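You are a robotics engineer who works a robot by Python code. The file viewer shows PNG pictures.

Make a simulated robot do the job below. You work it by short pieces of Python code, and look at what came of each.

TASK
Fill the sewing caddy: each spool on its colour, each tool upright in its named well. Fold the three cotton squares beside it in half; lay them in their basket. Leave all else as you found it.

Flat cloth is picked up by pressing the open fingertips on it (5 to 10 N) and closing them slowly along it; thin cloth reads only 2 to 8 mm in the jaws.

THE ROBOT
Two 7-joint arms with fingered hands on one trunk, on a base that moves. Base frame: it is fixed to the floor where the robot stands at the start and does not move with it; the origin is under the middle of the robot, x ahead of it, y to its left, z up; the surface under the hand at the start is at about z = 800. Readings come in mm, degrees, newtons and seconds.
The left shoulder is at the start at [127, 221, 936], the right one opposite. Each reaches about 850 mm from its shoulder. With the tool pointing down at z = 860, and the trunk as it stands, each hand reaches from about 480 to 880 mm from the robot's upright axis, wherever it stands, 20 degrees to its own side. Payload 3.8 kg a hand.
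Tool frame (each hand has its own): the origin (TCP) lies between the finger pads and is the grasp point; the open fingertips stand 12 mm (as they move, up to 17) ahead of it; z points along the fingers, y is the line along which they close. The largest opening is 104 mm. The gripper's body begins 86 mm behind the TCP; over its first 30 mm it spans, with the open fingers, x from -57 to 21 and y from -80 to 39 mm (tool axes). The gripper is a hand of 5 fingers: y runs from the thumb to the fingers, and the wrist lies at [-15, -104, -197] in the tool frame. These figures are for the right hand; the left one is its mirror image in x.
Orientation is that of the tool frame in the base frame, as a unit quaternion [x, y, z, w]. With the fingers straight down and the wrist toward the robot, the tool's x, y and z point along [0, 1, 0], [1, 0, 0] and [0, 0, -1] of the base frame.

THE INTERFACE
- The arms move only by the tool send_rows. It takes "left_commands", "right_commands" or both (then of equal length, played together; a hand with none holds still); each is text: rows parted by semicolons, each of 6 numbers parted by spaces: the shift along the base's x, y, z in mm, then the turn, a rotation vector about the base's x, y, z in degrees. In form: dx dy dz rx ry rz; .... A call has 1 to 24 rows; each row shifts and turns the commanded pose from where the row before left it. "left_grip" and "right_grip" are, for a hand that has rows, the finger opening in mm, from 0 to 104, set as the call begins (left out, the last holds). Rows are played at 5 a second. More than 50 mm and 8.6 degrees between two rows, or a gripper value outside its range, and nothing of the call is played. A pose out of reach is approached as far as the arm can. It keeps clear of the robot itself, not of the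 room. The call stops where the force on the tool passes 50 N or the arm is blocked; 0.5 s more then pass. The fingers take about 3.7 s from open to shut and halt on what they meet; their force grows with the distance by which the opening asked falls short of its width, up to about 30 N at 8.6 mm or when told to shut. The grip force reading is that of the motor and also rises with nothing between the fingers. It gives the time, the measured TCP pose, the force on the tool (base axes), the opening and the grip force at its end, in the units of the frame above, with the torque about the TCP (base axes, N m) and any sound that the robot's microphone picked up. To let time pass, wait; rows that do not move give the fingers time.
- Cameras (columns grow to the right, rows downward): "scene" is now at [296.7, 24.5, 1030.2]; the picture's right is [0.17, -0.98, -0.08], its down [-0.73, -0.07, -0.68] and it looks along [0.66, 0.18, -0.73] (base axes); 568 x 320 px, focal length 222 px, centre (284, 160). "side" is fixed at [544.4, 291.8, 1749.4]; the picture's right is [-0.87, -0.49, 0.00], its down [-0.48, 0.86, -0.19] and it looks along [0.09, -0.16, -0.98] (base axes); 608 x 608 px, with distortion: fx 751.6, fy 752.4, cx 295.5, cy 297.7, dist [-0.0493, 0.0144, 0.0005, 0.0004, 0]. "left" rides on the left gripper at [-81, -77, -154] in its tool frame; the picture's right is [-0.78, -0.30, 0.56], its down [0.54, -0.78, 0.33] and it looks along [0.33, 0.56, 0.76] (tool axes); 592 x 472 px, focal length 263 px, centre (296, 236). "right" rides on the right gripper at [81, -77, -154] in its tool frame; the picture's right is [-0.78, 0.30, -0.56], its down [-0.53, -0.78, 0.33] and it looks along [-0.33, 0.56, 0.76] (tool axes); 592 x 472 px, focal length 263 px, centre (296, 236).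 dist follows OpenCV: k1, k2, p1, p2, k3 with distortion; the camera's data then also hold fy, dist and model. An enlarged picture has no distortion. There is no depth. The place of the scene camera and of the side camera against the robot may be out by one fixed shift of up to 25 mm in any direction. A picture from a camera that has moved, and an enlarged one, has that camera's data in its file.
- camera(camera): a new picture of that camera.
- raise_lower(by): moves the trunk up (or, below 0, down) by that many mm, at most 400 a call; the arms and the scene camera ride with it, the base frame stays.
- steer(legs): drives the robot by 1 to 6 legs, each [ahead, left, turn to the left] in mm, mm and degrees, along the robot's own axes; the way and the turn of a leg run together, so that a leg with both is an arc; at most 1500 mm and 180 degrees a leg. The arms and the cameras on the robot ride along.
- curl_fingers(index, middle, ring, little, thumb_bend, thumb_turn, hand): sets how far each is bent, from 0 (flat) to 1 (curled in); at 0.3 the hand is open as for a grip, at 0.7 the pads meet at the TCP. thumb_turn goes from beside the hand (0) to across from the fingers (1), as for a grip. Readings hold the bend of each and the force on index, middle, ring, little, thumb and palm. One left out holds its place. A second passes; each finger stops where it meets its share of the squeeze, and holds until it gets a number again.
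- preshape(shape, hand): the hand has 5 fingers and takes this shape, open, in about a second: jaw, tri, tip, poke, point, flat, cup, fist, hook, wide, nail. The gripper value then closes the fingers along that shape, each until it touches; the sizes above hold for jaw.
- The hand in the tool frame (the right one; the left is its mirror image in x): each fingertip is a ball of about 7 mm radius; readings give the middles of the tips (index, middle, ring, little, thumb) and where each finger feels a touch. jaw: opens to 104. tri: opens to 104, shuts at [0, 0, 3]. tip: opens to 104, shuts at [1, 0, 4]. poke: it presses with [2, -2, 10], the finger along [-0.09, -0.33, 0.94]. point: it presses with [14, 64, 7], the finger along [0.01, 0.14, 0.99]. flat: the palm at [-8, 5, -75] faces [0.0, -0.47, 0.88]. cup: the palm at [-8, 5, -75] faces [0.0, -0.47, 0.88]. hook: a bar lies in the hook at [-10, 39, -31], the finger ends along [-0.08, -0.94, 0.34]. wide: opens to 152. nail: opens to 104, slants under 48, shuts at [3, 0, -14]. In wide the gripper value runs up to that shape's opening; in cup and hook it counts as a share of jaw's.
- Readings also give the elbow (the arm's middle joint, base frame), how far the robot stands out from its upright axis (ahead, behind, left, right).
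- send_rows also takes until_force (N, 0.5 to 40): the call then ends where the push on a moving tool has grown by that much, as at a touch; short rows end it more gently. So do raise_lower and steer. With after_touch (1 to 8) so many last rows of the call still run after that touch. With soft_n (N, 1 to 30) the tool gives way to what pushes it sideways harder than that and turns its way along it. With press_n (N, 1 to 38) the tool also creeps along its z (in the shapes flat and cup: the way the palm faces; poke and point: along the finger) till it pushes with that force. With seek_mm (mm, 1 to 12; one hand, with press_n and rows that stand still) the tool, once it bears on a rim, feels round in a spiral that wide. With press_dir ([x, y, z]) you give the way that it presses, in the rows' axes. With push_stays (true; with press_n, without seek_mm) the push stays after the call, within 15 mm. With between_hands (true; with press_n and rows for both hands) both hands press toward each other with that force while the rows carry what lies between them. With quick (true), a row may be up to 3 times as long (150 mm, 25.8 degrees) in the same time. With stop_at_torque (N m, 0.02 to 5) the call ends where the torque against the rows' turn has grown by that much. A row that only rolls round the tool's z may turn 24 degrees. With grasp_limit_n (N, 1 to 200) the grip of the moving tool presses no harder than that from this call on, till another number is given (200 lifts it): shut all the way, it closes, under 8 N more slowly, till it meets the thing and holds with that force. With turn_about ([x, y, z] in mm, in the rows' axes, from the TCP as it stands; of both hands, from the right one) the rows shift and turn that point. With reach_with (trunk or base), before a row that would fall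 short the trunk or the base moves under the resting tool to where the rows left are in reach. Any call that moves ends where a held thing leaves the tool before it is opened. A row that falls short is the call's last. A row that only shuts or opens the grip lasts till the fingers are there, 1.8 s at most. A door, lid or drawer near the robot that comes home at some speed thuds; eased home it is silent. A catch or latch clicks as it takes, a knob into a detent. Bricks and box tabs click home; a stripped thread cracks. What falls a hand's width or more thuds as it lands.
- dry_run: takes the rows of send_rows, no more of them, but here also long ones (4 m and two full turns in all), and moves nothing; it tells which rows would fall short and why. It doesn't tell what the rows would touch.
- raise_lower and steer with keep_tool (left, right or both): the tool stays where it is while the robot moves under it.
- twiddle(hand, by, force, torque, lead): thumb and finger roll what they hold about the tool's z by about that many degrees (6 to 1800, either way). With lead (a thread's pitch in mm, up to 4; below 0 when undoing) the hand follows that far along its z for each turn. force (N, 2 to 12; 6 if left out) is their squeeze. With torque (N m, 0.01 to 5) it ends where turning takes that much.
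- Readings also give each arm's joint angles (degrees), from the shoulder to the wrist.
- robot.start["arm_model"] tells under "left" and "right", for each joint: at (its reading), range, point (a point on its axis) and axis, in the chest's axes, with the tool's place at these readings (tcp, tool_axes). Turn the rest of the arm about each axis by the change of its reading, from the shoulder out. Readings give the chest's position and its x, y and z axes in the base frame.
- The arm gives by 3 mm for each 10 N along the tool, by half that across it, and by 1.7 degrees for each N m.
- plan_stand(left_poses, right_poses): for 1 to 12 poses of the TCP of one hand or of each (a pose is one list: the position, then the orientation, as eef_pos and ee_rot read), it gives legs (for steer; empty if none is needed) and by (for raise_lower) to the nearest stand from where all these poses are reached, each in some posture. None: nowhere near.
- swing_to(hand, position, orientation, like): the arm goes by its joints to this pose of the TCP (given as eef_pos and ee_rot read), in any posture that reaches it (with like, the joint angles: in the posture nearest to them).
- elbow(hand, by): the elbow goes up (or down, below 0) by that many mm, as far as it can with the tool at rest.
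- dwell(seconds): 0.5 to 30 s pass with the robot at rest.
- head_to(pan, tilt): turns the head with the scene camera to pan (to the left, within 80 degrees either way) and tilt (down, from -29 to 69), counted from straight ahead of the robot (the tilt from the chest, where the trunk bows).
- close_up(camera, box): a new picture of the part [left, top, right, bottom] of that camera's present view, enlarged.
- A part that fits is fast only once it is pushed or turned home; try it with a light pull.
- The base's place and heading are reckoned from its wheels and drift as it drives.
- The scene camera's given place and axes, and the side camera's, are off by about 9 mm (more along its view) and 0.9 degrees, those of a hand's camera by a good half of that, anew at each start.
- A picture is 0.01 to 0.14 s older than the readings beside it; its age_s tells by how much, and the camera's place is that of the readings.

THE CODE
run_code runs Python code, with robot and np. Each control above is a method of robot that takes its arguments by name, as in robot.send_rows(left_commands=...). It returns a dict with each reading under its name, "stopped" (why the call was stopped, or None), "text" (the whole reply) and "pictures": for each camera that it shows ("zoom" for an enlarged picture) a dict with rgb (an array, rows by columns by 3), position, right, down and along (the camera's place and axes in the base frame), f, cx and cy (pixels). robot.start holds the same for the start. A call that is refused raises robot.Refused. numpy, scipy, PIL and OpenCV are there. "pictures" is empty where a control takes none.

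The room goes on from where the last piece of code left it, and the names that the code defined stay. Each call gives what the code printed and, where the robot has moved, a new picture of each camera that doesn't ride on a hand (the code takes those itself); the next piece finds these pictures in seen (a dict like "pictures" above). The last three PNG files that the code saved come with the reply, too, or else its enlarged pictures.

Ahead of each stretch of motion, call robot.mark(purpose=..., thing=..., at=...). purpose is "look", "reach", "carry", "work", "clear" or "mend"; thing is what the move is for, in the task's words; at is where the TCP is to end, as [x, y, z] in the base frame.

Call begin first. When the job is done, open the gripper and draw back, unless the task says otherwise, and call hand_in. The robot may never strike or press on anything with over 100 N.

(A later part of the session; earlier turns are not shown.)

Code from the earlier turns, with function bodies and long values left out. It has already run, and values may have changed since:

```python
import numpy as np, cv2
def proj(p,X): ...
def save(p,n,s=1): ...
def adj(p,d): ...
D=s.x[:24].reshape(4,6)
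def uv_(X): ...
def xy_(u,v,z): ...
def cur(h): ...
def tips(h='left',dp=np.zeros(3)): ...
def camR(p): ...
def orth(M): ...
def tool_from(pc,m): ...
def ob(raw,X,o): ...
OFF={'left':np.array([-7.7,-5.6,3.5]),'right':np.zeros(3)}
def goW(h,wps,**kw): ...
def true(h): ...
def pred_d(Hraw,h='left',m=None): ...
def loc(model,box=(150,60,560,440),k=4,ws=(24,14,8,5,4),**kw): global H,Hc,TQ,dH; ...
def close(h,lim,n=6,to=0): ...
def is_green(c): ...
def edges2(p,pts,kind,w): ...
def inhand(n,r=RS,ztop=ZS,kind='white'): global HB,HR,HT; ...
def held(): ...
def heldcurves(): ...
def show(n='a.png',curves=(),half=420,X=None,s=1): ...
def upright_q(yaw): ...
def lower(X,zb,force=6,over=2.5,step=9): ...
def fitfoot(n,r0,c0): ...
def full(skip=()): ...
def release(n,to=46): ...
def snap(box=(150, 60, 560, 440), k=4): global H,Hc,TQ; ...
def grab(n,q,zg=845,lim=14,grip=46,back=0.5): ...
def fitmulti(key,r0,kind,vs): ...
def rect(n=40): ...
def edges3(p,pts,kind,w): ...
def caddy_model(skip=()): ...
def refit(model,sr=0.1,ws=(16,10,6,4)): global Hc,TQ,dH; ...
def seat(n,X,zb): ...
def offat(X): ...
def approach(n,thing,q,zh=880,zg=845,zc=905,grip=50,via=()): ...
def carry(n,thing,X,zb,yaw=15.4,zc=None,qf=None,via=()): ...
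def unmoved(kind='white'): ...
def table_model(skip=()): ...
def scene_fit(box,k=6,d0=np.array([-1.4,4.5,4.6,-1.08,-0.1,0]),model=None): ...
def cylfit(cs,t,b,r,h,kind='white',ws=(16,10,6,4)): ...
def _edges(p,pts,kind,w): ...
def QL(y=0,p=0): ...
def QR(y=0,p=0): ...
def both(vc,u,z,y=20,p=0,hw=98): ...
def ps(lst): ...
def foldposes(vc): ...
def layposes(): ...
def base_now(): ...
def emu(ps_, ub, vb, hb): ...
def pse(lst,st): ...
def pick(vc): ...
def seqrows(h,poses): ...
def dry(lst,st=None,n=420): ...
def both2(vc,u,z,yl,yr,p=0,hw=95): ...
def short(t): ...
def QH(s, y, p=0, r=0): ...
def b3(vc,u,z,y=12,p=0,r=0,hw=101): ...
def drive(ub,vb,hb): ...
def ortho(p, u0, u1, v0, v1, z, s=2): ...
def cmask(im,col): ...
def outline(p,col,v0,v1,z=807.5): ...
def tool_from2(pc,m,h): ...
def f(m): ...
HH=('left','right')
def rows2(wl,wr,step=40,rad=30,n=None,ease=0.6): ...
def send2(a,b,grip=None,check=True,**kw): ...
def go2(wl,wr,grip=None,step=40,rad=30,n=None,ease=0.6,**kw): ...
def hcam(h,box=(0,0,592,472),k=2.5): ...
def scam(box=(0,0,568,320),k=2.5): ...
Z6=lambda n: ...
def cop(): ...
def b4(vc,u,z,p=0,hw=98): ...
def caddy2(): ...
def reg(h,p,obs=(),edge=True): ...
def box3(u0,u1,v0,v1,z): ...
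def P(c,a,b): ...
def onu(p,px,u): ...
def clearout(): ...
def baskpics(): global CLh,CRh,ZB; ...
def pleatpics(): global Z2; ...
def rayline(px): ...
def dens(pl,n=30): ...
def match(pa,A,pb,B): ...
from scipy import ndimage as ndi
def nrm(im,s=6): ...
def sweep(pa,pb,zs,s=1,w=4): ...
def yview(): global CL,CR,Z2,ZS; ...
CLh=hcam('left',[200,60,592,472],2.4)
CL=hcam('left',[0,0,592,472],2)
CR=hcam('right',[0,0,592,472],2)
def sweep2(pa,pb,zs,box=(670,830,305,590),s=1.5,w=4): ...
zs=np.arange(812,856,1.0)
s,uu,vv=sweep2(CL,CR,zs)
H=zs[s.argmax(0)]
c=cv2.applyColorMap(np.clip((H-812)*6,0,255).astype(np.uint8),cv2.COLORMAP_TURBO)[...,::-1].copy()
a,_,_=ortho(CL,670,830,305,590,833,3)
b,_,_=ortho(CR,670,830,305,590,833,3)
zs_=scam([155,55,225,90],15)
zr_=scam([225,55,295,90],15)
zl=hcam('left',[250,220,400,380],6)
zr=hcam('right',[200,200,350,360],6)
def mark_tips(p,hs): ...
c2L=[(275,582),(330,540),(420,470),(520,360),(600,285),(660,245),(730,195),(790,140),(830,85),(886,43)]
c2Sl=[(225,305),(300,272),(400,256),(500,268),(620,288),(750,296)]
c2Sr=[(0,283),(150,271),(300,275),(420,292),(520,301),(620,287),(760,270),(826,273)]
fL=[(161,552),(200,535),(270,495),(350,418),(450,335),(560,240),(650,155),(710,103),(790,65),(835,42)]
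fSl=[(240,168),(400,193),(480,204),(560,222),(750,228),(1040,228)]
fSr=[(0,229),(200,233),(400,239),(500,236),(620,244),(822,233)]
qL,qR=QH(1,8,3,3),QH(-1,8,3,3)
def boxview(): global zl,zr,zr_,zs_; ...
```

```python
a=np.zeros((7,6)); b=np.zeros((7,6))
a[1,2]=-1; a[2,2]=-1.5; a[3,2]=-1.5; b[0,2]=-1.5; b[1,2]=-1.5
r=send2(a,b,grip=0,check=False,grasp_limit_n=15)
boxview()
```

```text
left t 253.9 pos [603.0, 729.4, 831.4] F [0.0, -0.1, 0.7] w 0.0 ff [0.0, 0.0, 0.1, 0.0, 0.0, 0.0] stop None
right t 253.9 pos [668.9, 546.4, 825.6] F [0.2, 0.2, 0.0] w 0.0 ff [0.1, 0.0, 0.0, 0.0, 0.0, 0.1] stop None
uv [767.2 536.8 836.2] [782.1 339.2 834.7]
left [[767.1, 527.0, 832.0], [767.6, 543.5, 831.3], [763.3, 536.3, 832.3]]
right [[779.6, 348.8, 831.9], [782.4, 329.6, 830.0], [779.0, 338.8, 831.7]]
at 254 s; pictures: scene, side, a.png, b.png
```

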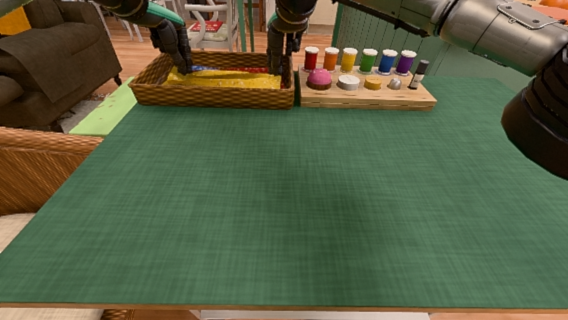

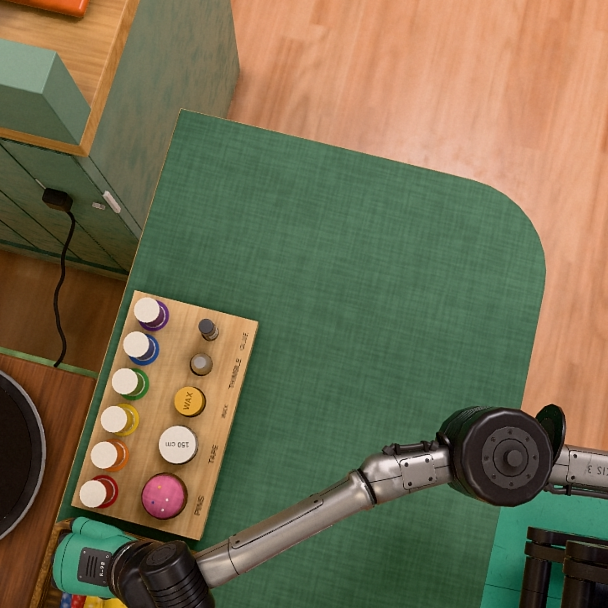

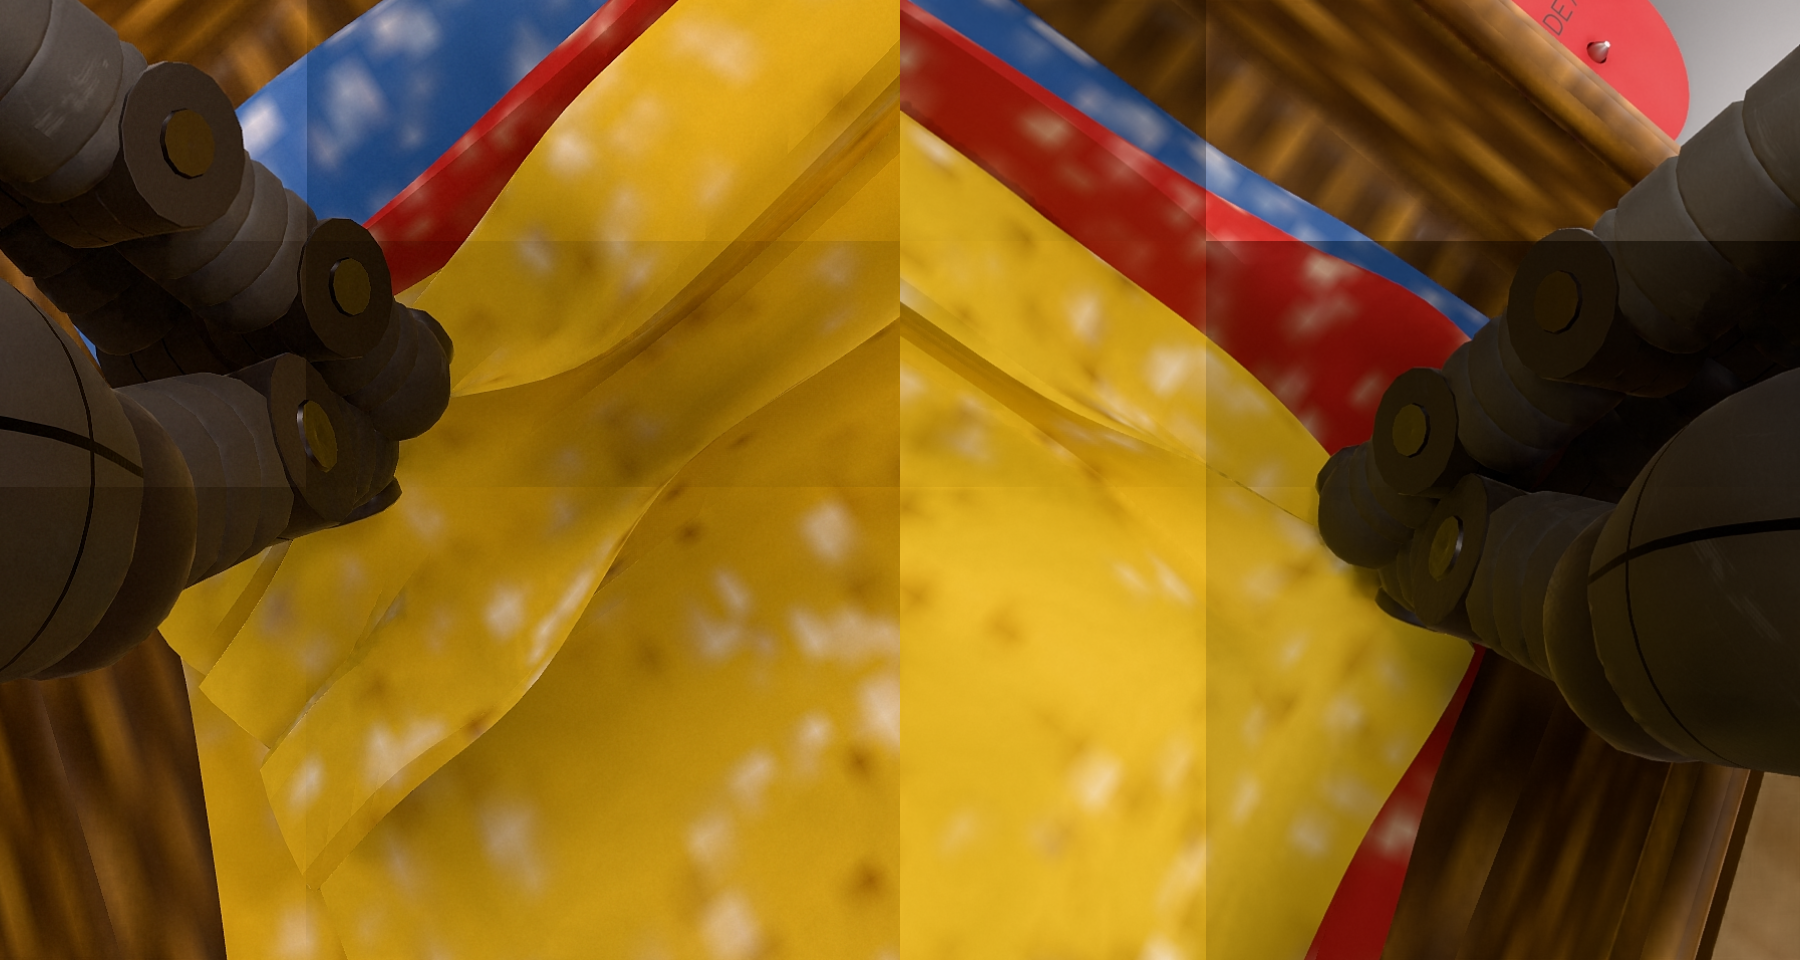

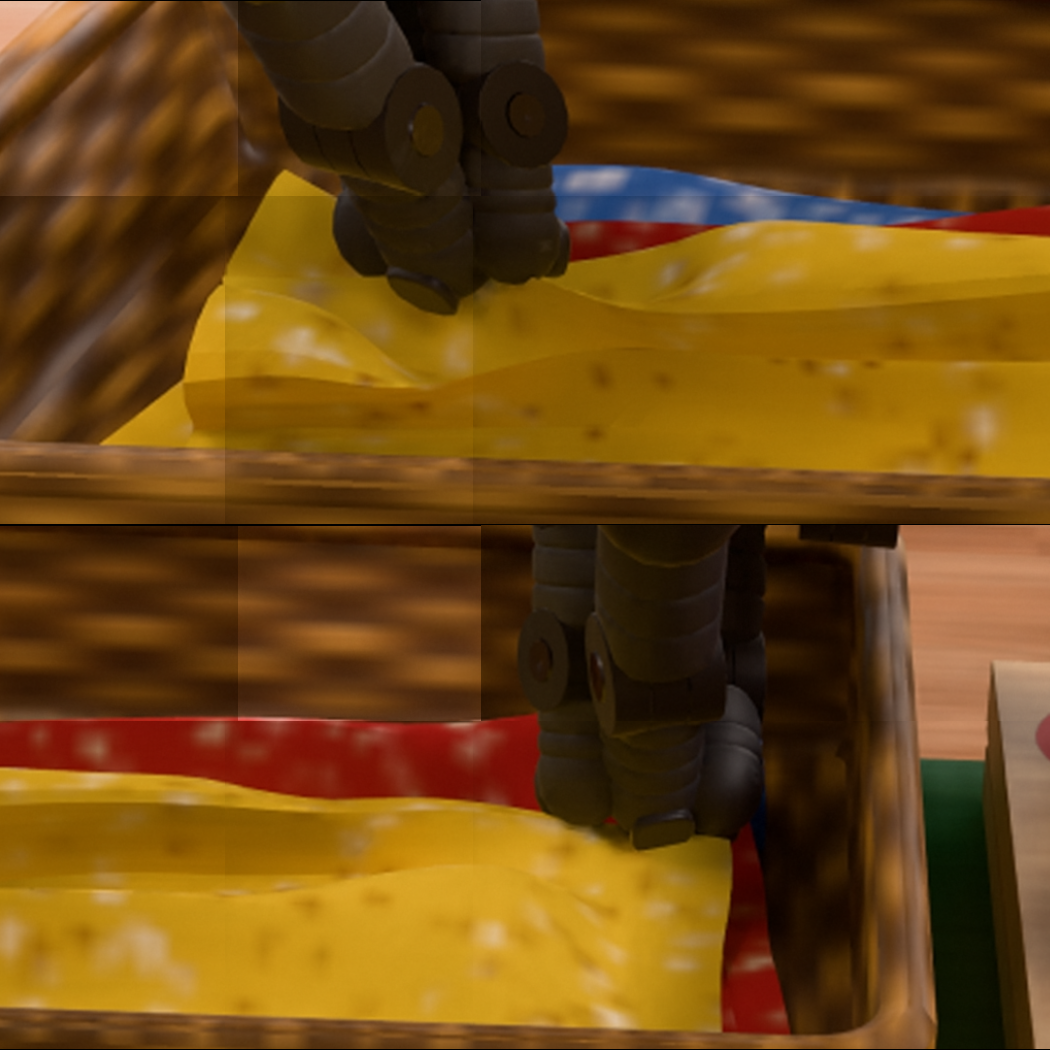

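```python
r=go2([(xy_(772,536,855),None)],[(xy_(783,340,853),None)],n=4,ease=0.4)
boxview()
```

```text
left t 255.3 pos [607.6, 729.5, 850.1] F [0.2, 0.0, 0.1] w 0.0 ff [0.1, 0.0, 0.0, 0.0, 0.0, 0.0] stop None
right t 255.3 pos [669.5, 547.3, 843.2] F [0.0, -0.1, -0.4] w 0.0 ff [0.1, 0.1, 0.0, 0.0, 0.0, 0.0] stop None
uv [771.7 535.6 854.9] [782.9 339.9 852.3]
left [[771.6, 524.4, 851.4], [770.9, 543.7, 850.2], [770.3, 534.3, 851.4]]
right [[781.3, 350.4, 850.3], [783.3, 331.5, 847.5], [781.9, 341.3, 848.7]]
at 256 s; pictures: scene, side, a.png, b.png
```

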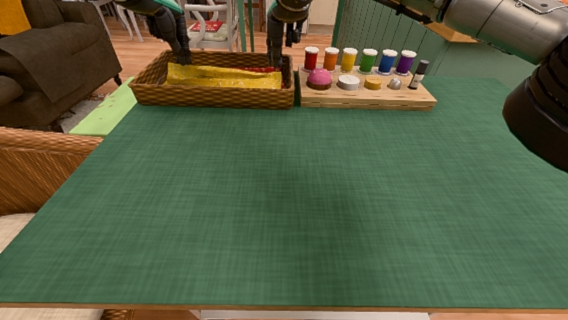

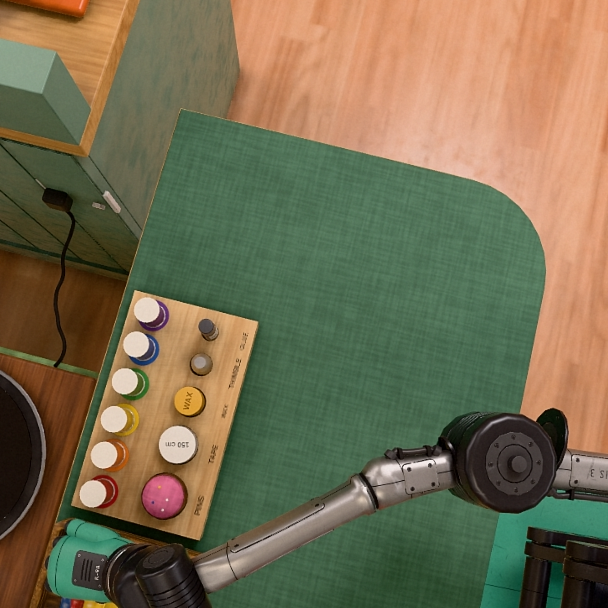

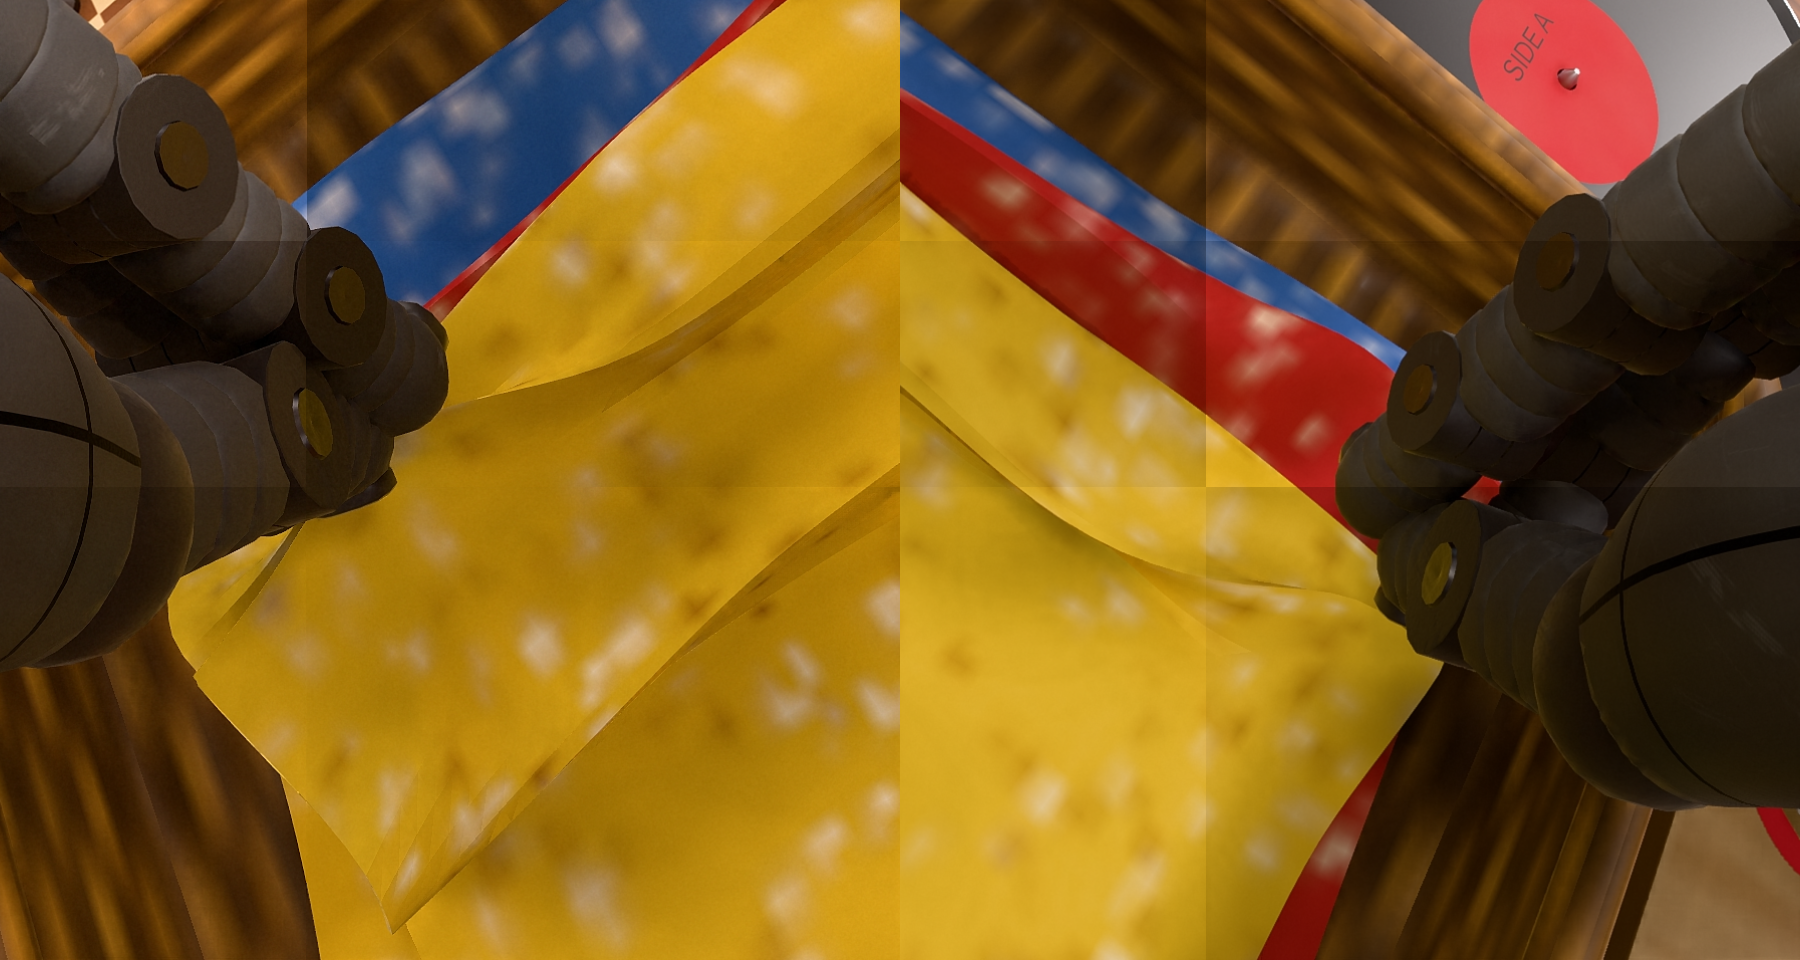

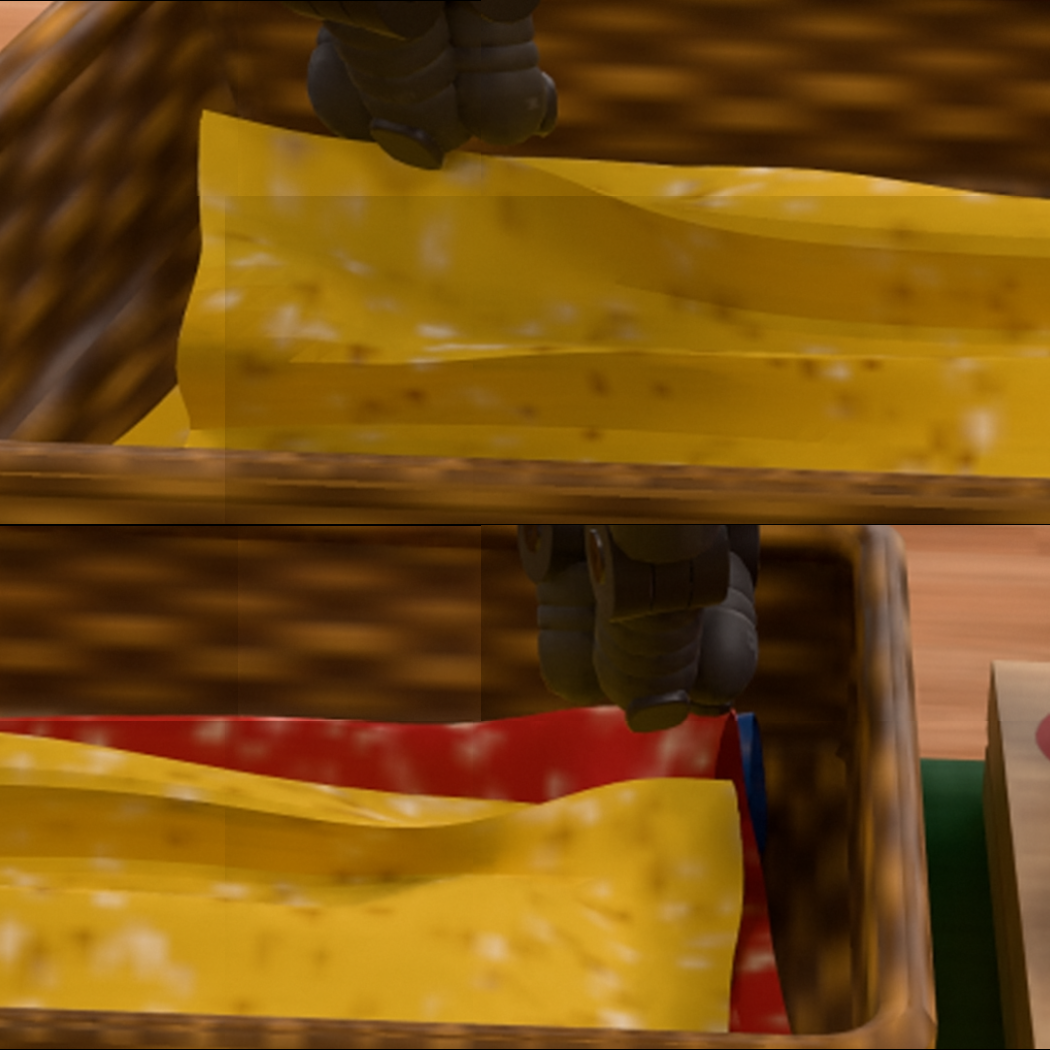

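```python
CLh=hcam('left',[400,30,592,200],5); save(CLh,'a.png')
cR=[(0,385),(100,475),(210,545),(300,573),(380,587),(480,606)]
cS=[(0,261),(150,275),(300,295),(420,302),(500,290),(560,272),(640,254),(735,256)]
print('crest',match(zr_,cS,zr,cR))
fR=[(0,183),(150,310),(300,410),(400,490),(478,553)]; fS=[(0,208),(150,230),(300,255),(420,270),(540,278)]
print('far',match(zr_,fS,zr,fR))
print([onu(zr_,(640,254),u) for u in (770,780,790)])
```

```text
crest [[761.3 416.  836.2  14.7]
 [767.7 406.2 829.5   4.4]
 [768.8 389.  826.    0. ]
 [769.8 371.4 825.1   0.1]
 [773.2 359.6 825.9   0.1]
 [776.8 350.9 827.3   0. ]
 [782.1 339.1 828.2   0. ]
 [787.7 329.5 823.4   5.3]]
far [[786.5 426.2 830.9   9.3]
 [792.2 414.5 824.7   0.1]
 [792.6 391.8 821.4   0.1]
 [795.2 373.4 818.7   0.1]
 [795.4 354.9 818.    0. ]]
[array([770. , 338.7, 833.5]), array([780. , 339. , 829.2]), array([790. , 339.3, 824.8])]
at 256 s; pictures: a.png
```

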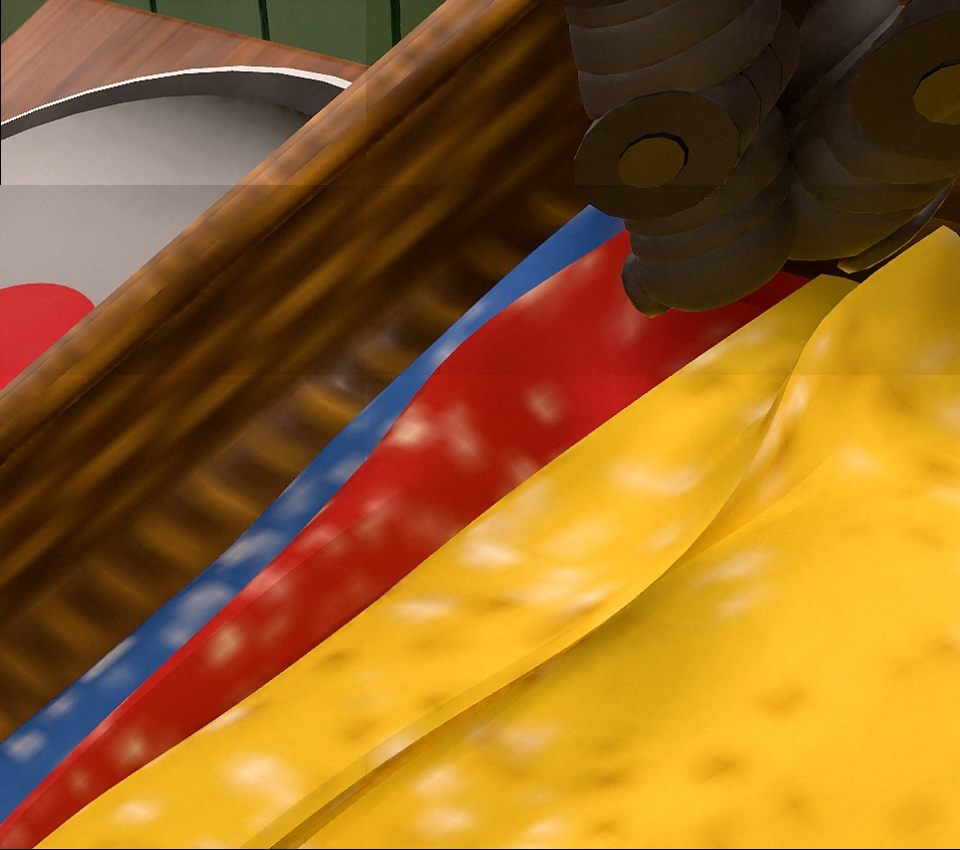

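```python
robot.mark(purpose='mend',thing='yellow cotton square',at=list(xy_(762,528,892)-OFF['left']))
r=goW('left',[(xy_(762,528,892),None)],n=5)
ZB=scam([130,10,310,110],6); save(ZB,'a.png')
CLh=hcam('left',[200,60,592,472],2.4); save(CLh,'b.png')
CRh=hcam('right',[0,60,392,472],2.4); save(CRh,'c.png')
```

```text
left t 257.4 pos [601.3, 719.5, 886.8] F [0.3, 0.2, 0.6] w 0.0 ff [0.0, 0.0, 0.1, 0.1, 0.0, 0.0] stop None
at 260 s; pictures: scene, side, a.png, b.png, c.png
```

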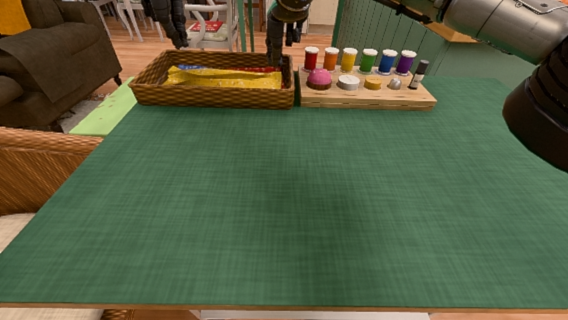

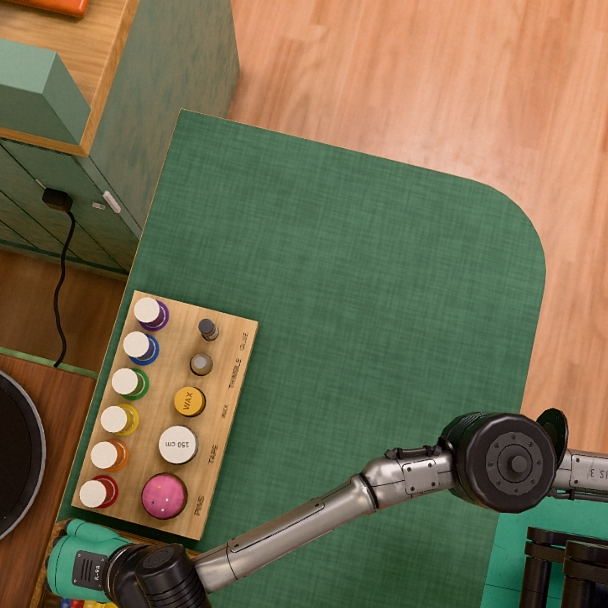

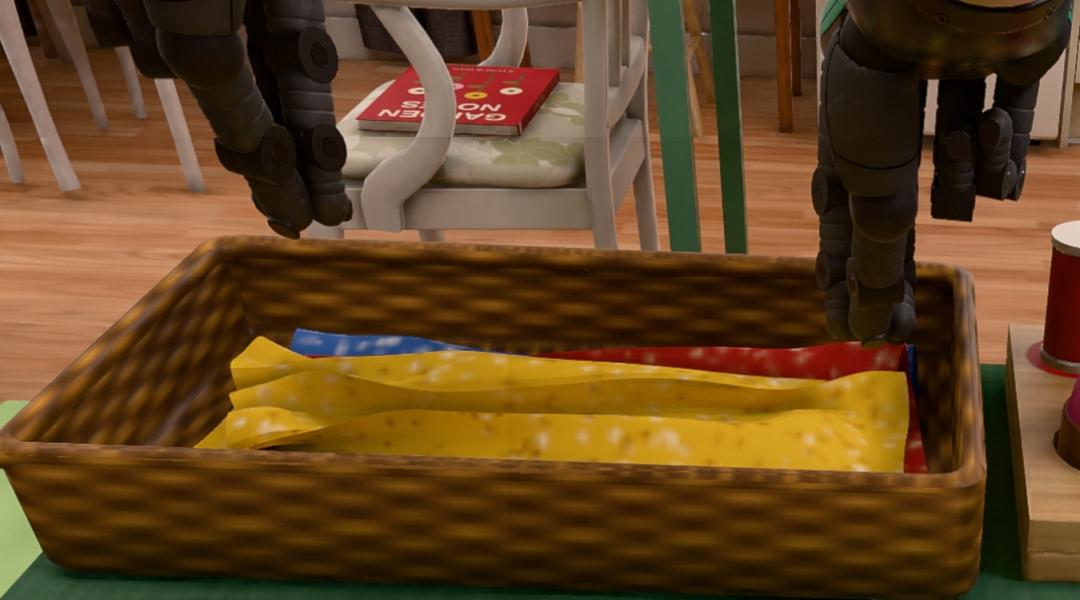

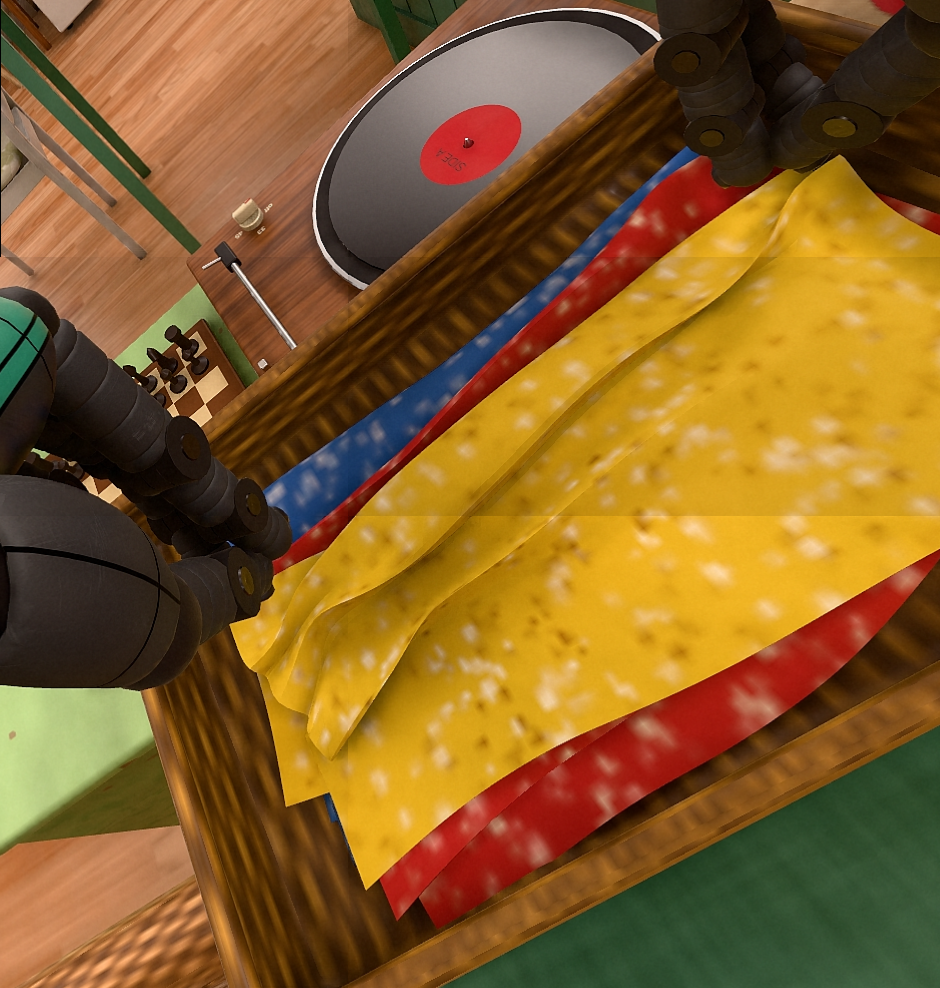

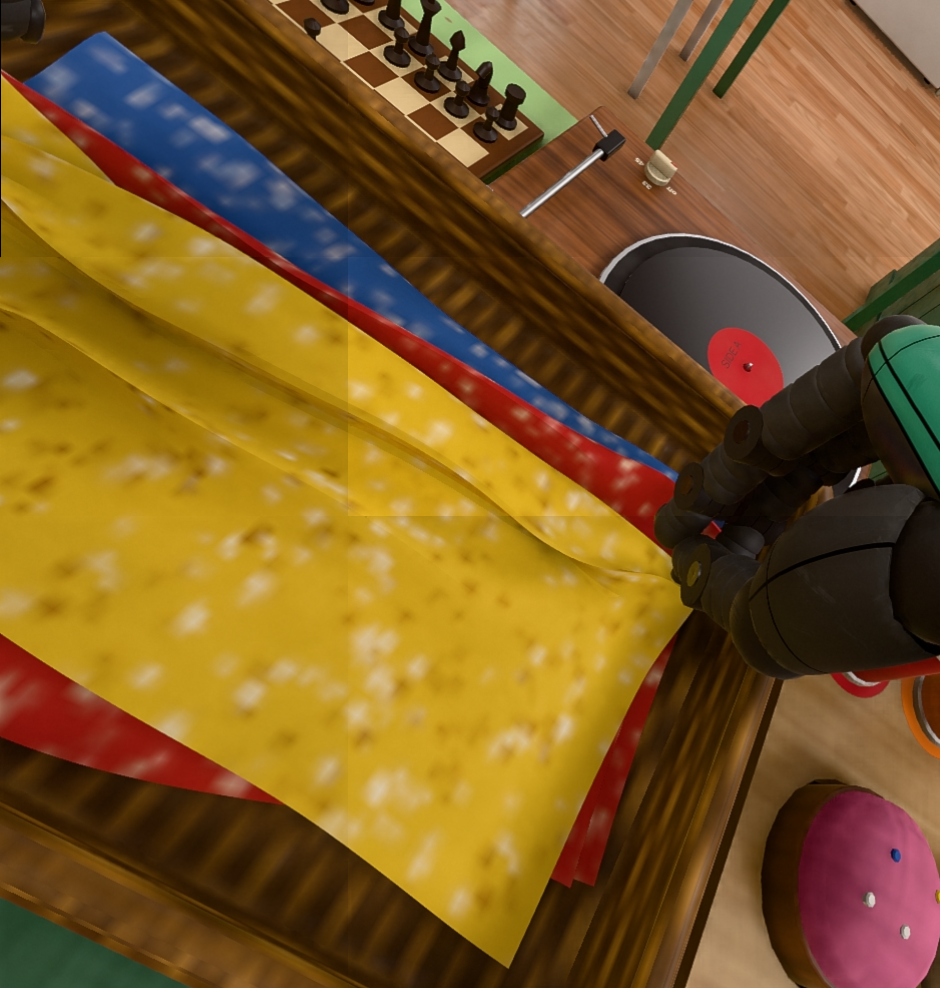

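```python
c2S=[(230,395),(265,381),(300,374),(350,378),(400,386),(450,390),(560,388),(680,378),(730,382),(780,390),(830,380),(870,372),(905,372)]
c2L=[(272,700),(292,650),(315,615),(380,585),(430,550),(520,460),(600,380),(700,310),(770,240),(800,185),(838,157)]
print('crest2',match(ZB,c2S,CLh,c2L))
fS=[(262,337),(310,357),(380,356),(450,351),(560,360),(700,371),(830,379)]
fL=[(230,625),(275,572),(320,550),(370,495),(450,425),(550,350),(650,262),(740,197),(785,170)]
print('far',match(ZB,fS,CLh,fL))
c1S=[(215,437),(260,408),(330,420),(420,411),(560,412),(700,417)]
c1L=[(332,758),(380,690),(430,610),(520,545),(600,475),(700,395)]
print('crest1',match(ZB,c1S,CLh,c1L))
a,_,_=ortho(CLh,670,830,305,590,828,5); a=a.copy()
for u in range(680,830,20): cv2.line(a,(0,(830-u)*5),(12,(830-u)*5),(0,255,255),1); cv2.putText(a,str(u),(14,(830-u)*5+4),0,0.45,(0,255,255),1)
for v in range(320,590,20): cv2.putText(a,'|%d'%v,((590-v)*5-2,14),0,0.45,(0,255,255),1)
save(a,'a.png')
```

```text
crest2 [[748.7 565.2 825.8   0. ]
 [754.3 554.  828.8   0. ]
 [759.4 543.  829.5   0. ]
 [760.4 525.6 828.3   0.1]
 [758.1 507.5 827.    0. ]
 [758.5 489.8 826.    0.1]
 [765.2 451.6 825.3   0.1]
 [769.4 407.9 828.9   0.1]
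 [769.1 389.5 828.2   0.1]
 [772.1 371.5 824.5   0. ]
 [774.1 353.1 828.    0.1]
 [780.8 338.3 828.7   0. ]
 [781.7 325.2 828.8   0. ]]
far [[776.5 560.8 835.1   0.1]
 [786.  549.4 824.1   0.1]
 [782.2 521.6 827.2   0.1]
 [786.9 496.7 828.    0.1]
 [791.6 456.6 824.2   0.3]
 [794.1 404.  820.9   0.3]
 [797.5 354.2 818.1   0.1]]
crest1 [[722.4 559.  822.7   2.5]
 [723.7 543.4 833.4   0.2]
 [733.4 525.1 825.3   0.2]
 [742.8 496.7 825.2   0. ]
 [745.4 447.8 825.5   0.1]
 [750.1 399.2 823.    0.5]]
at 260 s; pictures: a.png
```

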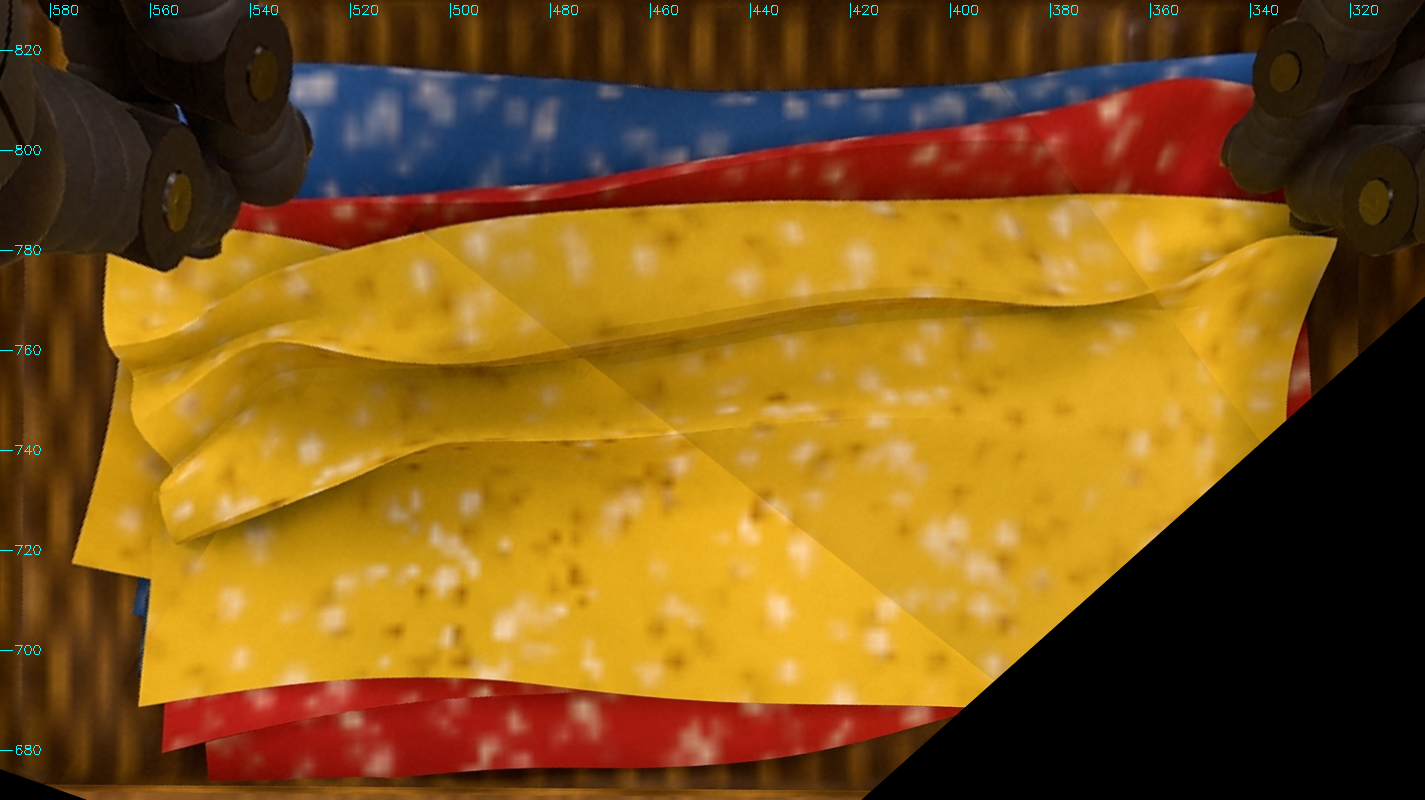

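```python
p0=robot.start['pictures']['side']; print({k:(v if k!='rgb' else v.shape) for k,v in p0.items()})
f0,uu0,vv0=ortho(adj(p0,D[0]),338,630,50,350,807.5,4)
def enh(im):
    g=im[...,2].astype(np.float32)+0.6*im[...,1]; g=np.log(g+20); g=g-ndi.gaussian_filter(g,30); return np.clip(128+g*500,0,255).astype(np.uint8)
f=cv2.cvtColor(enh(f0),cv2.COLOR_GRAY2RGB)
for u in range(360,620,20): cv2.putText(f,'-%d'%(u-360),(0,(630-u)*4+4),0,0.5,(255,0,0),1)
save(f,'a.png')
a,_,_=ortho(CLh,670,830,273,573,826,4); g=cv2.cvtColor(enh(a),cv2.COLOR_GRAY2RGB)
for u in range(680,830,20): cv2.putText(g,'-%d'%u,(0,(830-u)*4+4),0,0.5,(255,0,0),1)
save(g,'b.png')
```

```text
{'position': array([ 544.4,  291.8, 1749.4]), 'right': array([-0.9, -0.5,  0. ]), 'down': array([-0.5,  0.9, -0.2]), 'along': array([ 0.1, -0.2, -1. ]), 'f': 751.6, 'cx': 295.5, 'cy': 297.7, 'fy': 752.4, 'dist': array([-0.,  0.,  0.,  0.,  0.]), 'model': 'radial', 'age_s': 0.039, 'rgb': (608, 608, 3)}
at 260 s; pictures: a.png, b.png
```

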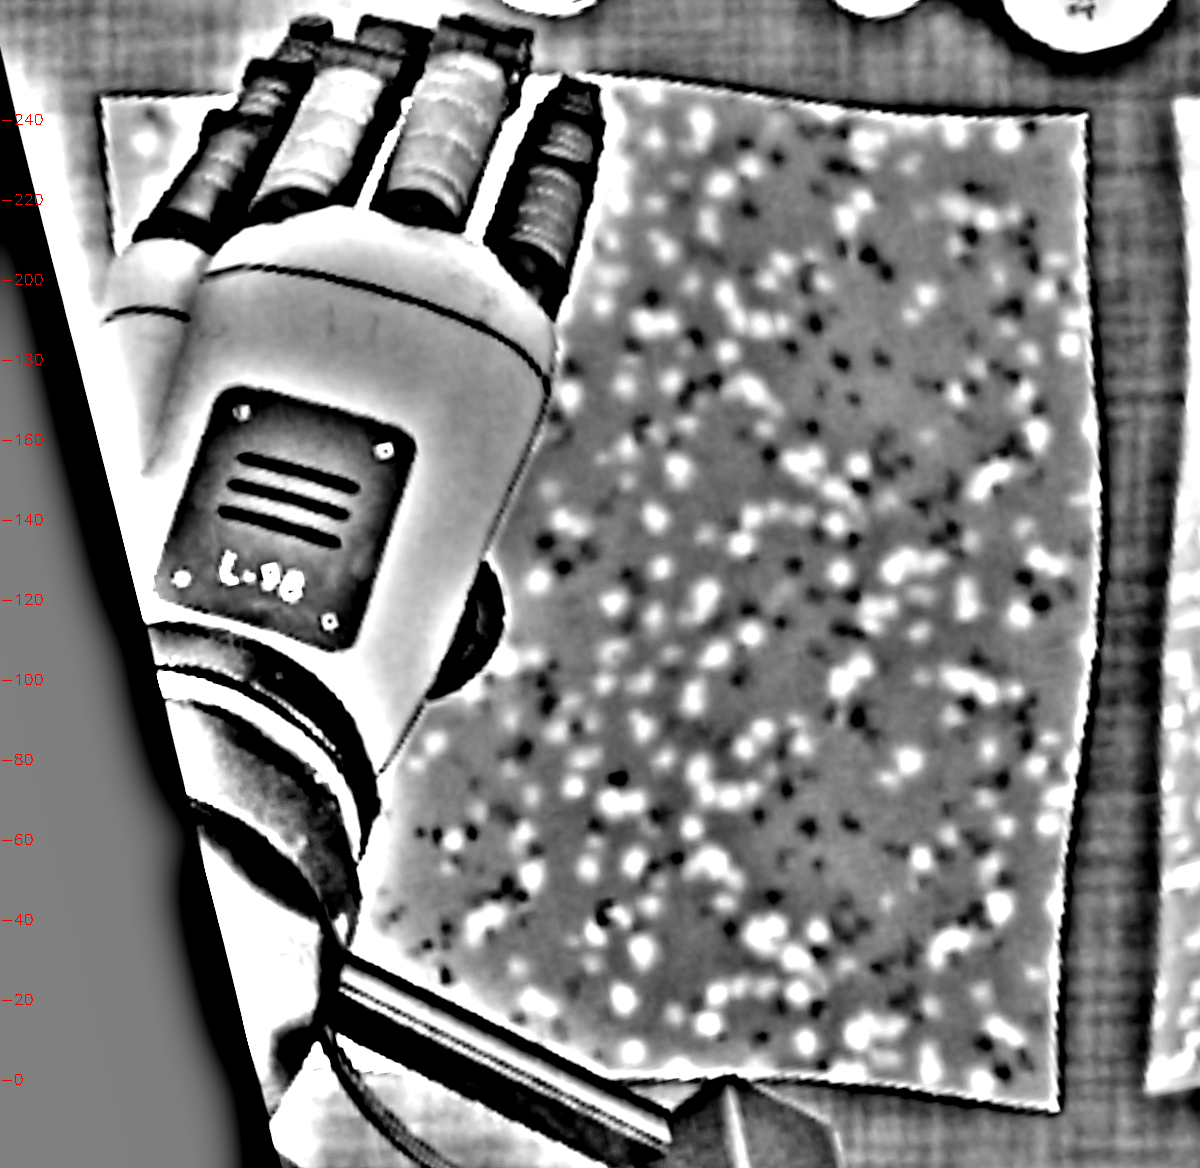

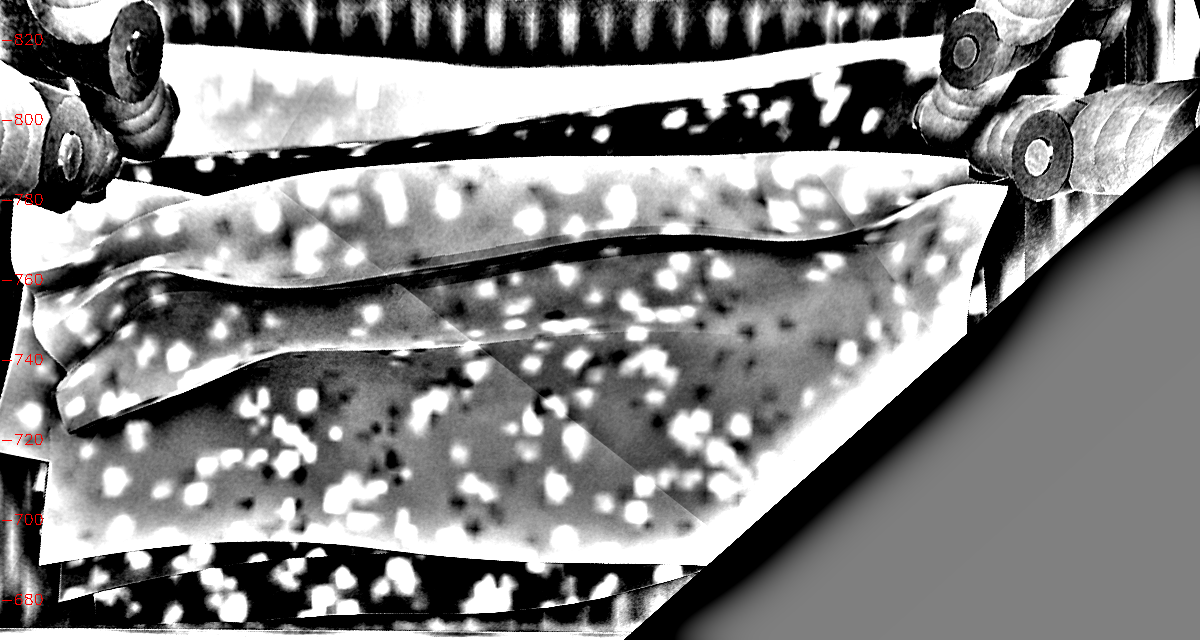

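```python
qL,qR=QH(1,8,0.5,2),QH(-1,8,0.5,2.5)
robot.mark(purpose='mend',thing='yellow cotton square',at=list(xy_(759,529,831)-OFF['left']))
r=go2([(xy_(760,529,860),qL),(xy_(759.5,529,836),None)],[(xy_(778,344,851),qR),(xy_(777,344,836),None)],n=6,rad=8,ease=0.4,grip=14)
r=send2(Z6(5),Z6(5),check=False,press_n=3); cop()
boxview()
```

```text
left t 261.6 pos [596.9, 719.7, 831.1] F [0.3, 0.0, -0.1] w 13.2 ff [0.1, 0.0, 0.1, 0.0, 0.0, 0.0] stop None
right t 261.6 pos [663.3, 549.8, 827.1] F [0.1, -0.2, -0.2] w 15.8 ff [0.0, 0.0, 0.0, 0.1, 0.0, 0.0] stop None
uv [758.8 529.  835.9] [777.6 343.9 836.2]
left t 263.2 pos [597.0, 720.0, 826.7] F [-0.1, -0.1, 0.9] w 13.2 ff [0.1, 0.0, 0.0, 0.0, 0.0, 0.0] stop None
right t 263.2 pos [663.0, 550.5, 821.0] F [0.1, -0.2, 0.0] w 15.8 ff [0.0, 0.1, 0.1, 0.1, 0.0, 0.0] stop None
uv [758.9 529.3 831.5] [777.5 344.7 830.1]
left F [-0.1 -0.1  0.9] bears at [-15.5  27.3] 
code60:4: RuntimeWarning: divide by zero encountered in divide
  F_=np.array(S[h+'_contact_force']); T_=np.array(S[h+'_wrist_torque']); print(h,'F',F_,'bears at',uv_(np.array([-T_[1],T_[0],0])/F_[2]*1000)[:2],S.get(h+'_touch') if h+'_touch:' in S['text'] else '')
code60:4: RuntimeWarning: invalid value encountered in divide
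  F_=np.array(S[h+'_contact_force']); T_=np.array(S[h+'_wrist_torque']); print(h,'F',F_,'bears at',uv_(np.array([-T_[1],T_[0],0])/F_[2]*1000)[:2],S.get(h+'_touch') if h+'_touch:' in S['text'] else '')
right F [ 0.1 -0.2  0. ] bears at [nan nan] 
left [[771.3, 518.3, 826.8], [774.0, 536.8, 827.9], [743.6, 530.6, 828.1]]
right [[789.9, 355.2, 826.3], [792.4, 337.9, 825.2], [763.1, 343.0, 827.1]]
at 263 s; pictures: scene, side, a.png, b.png
```

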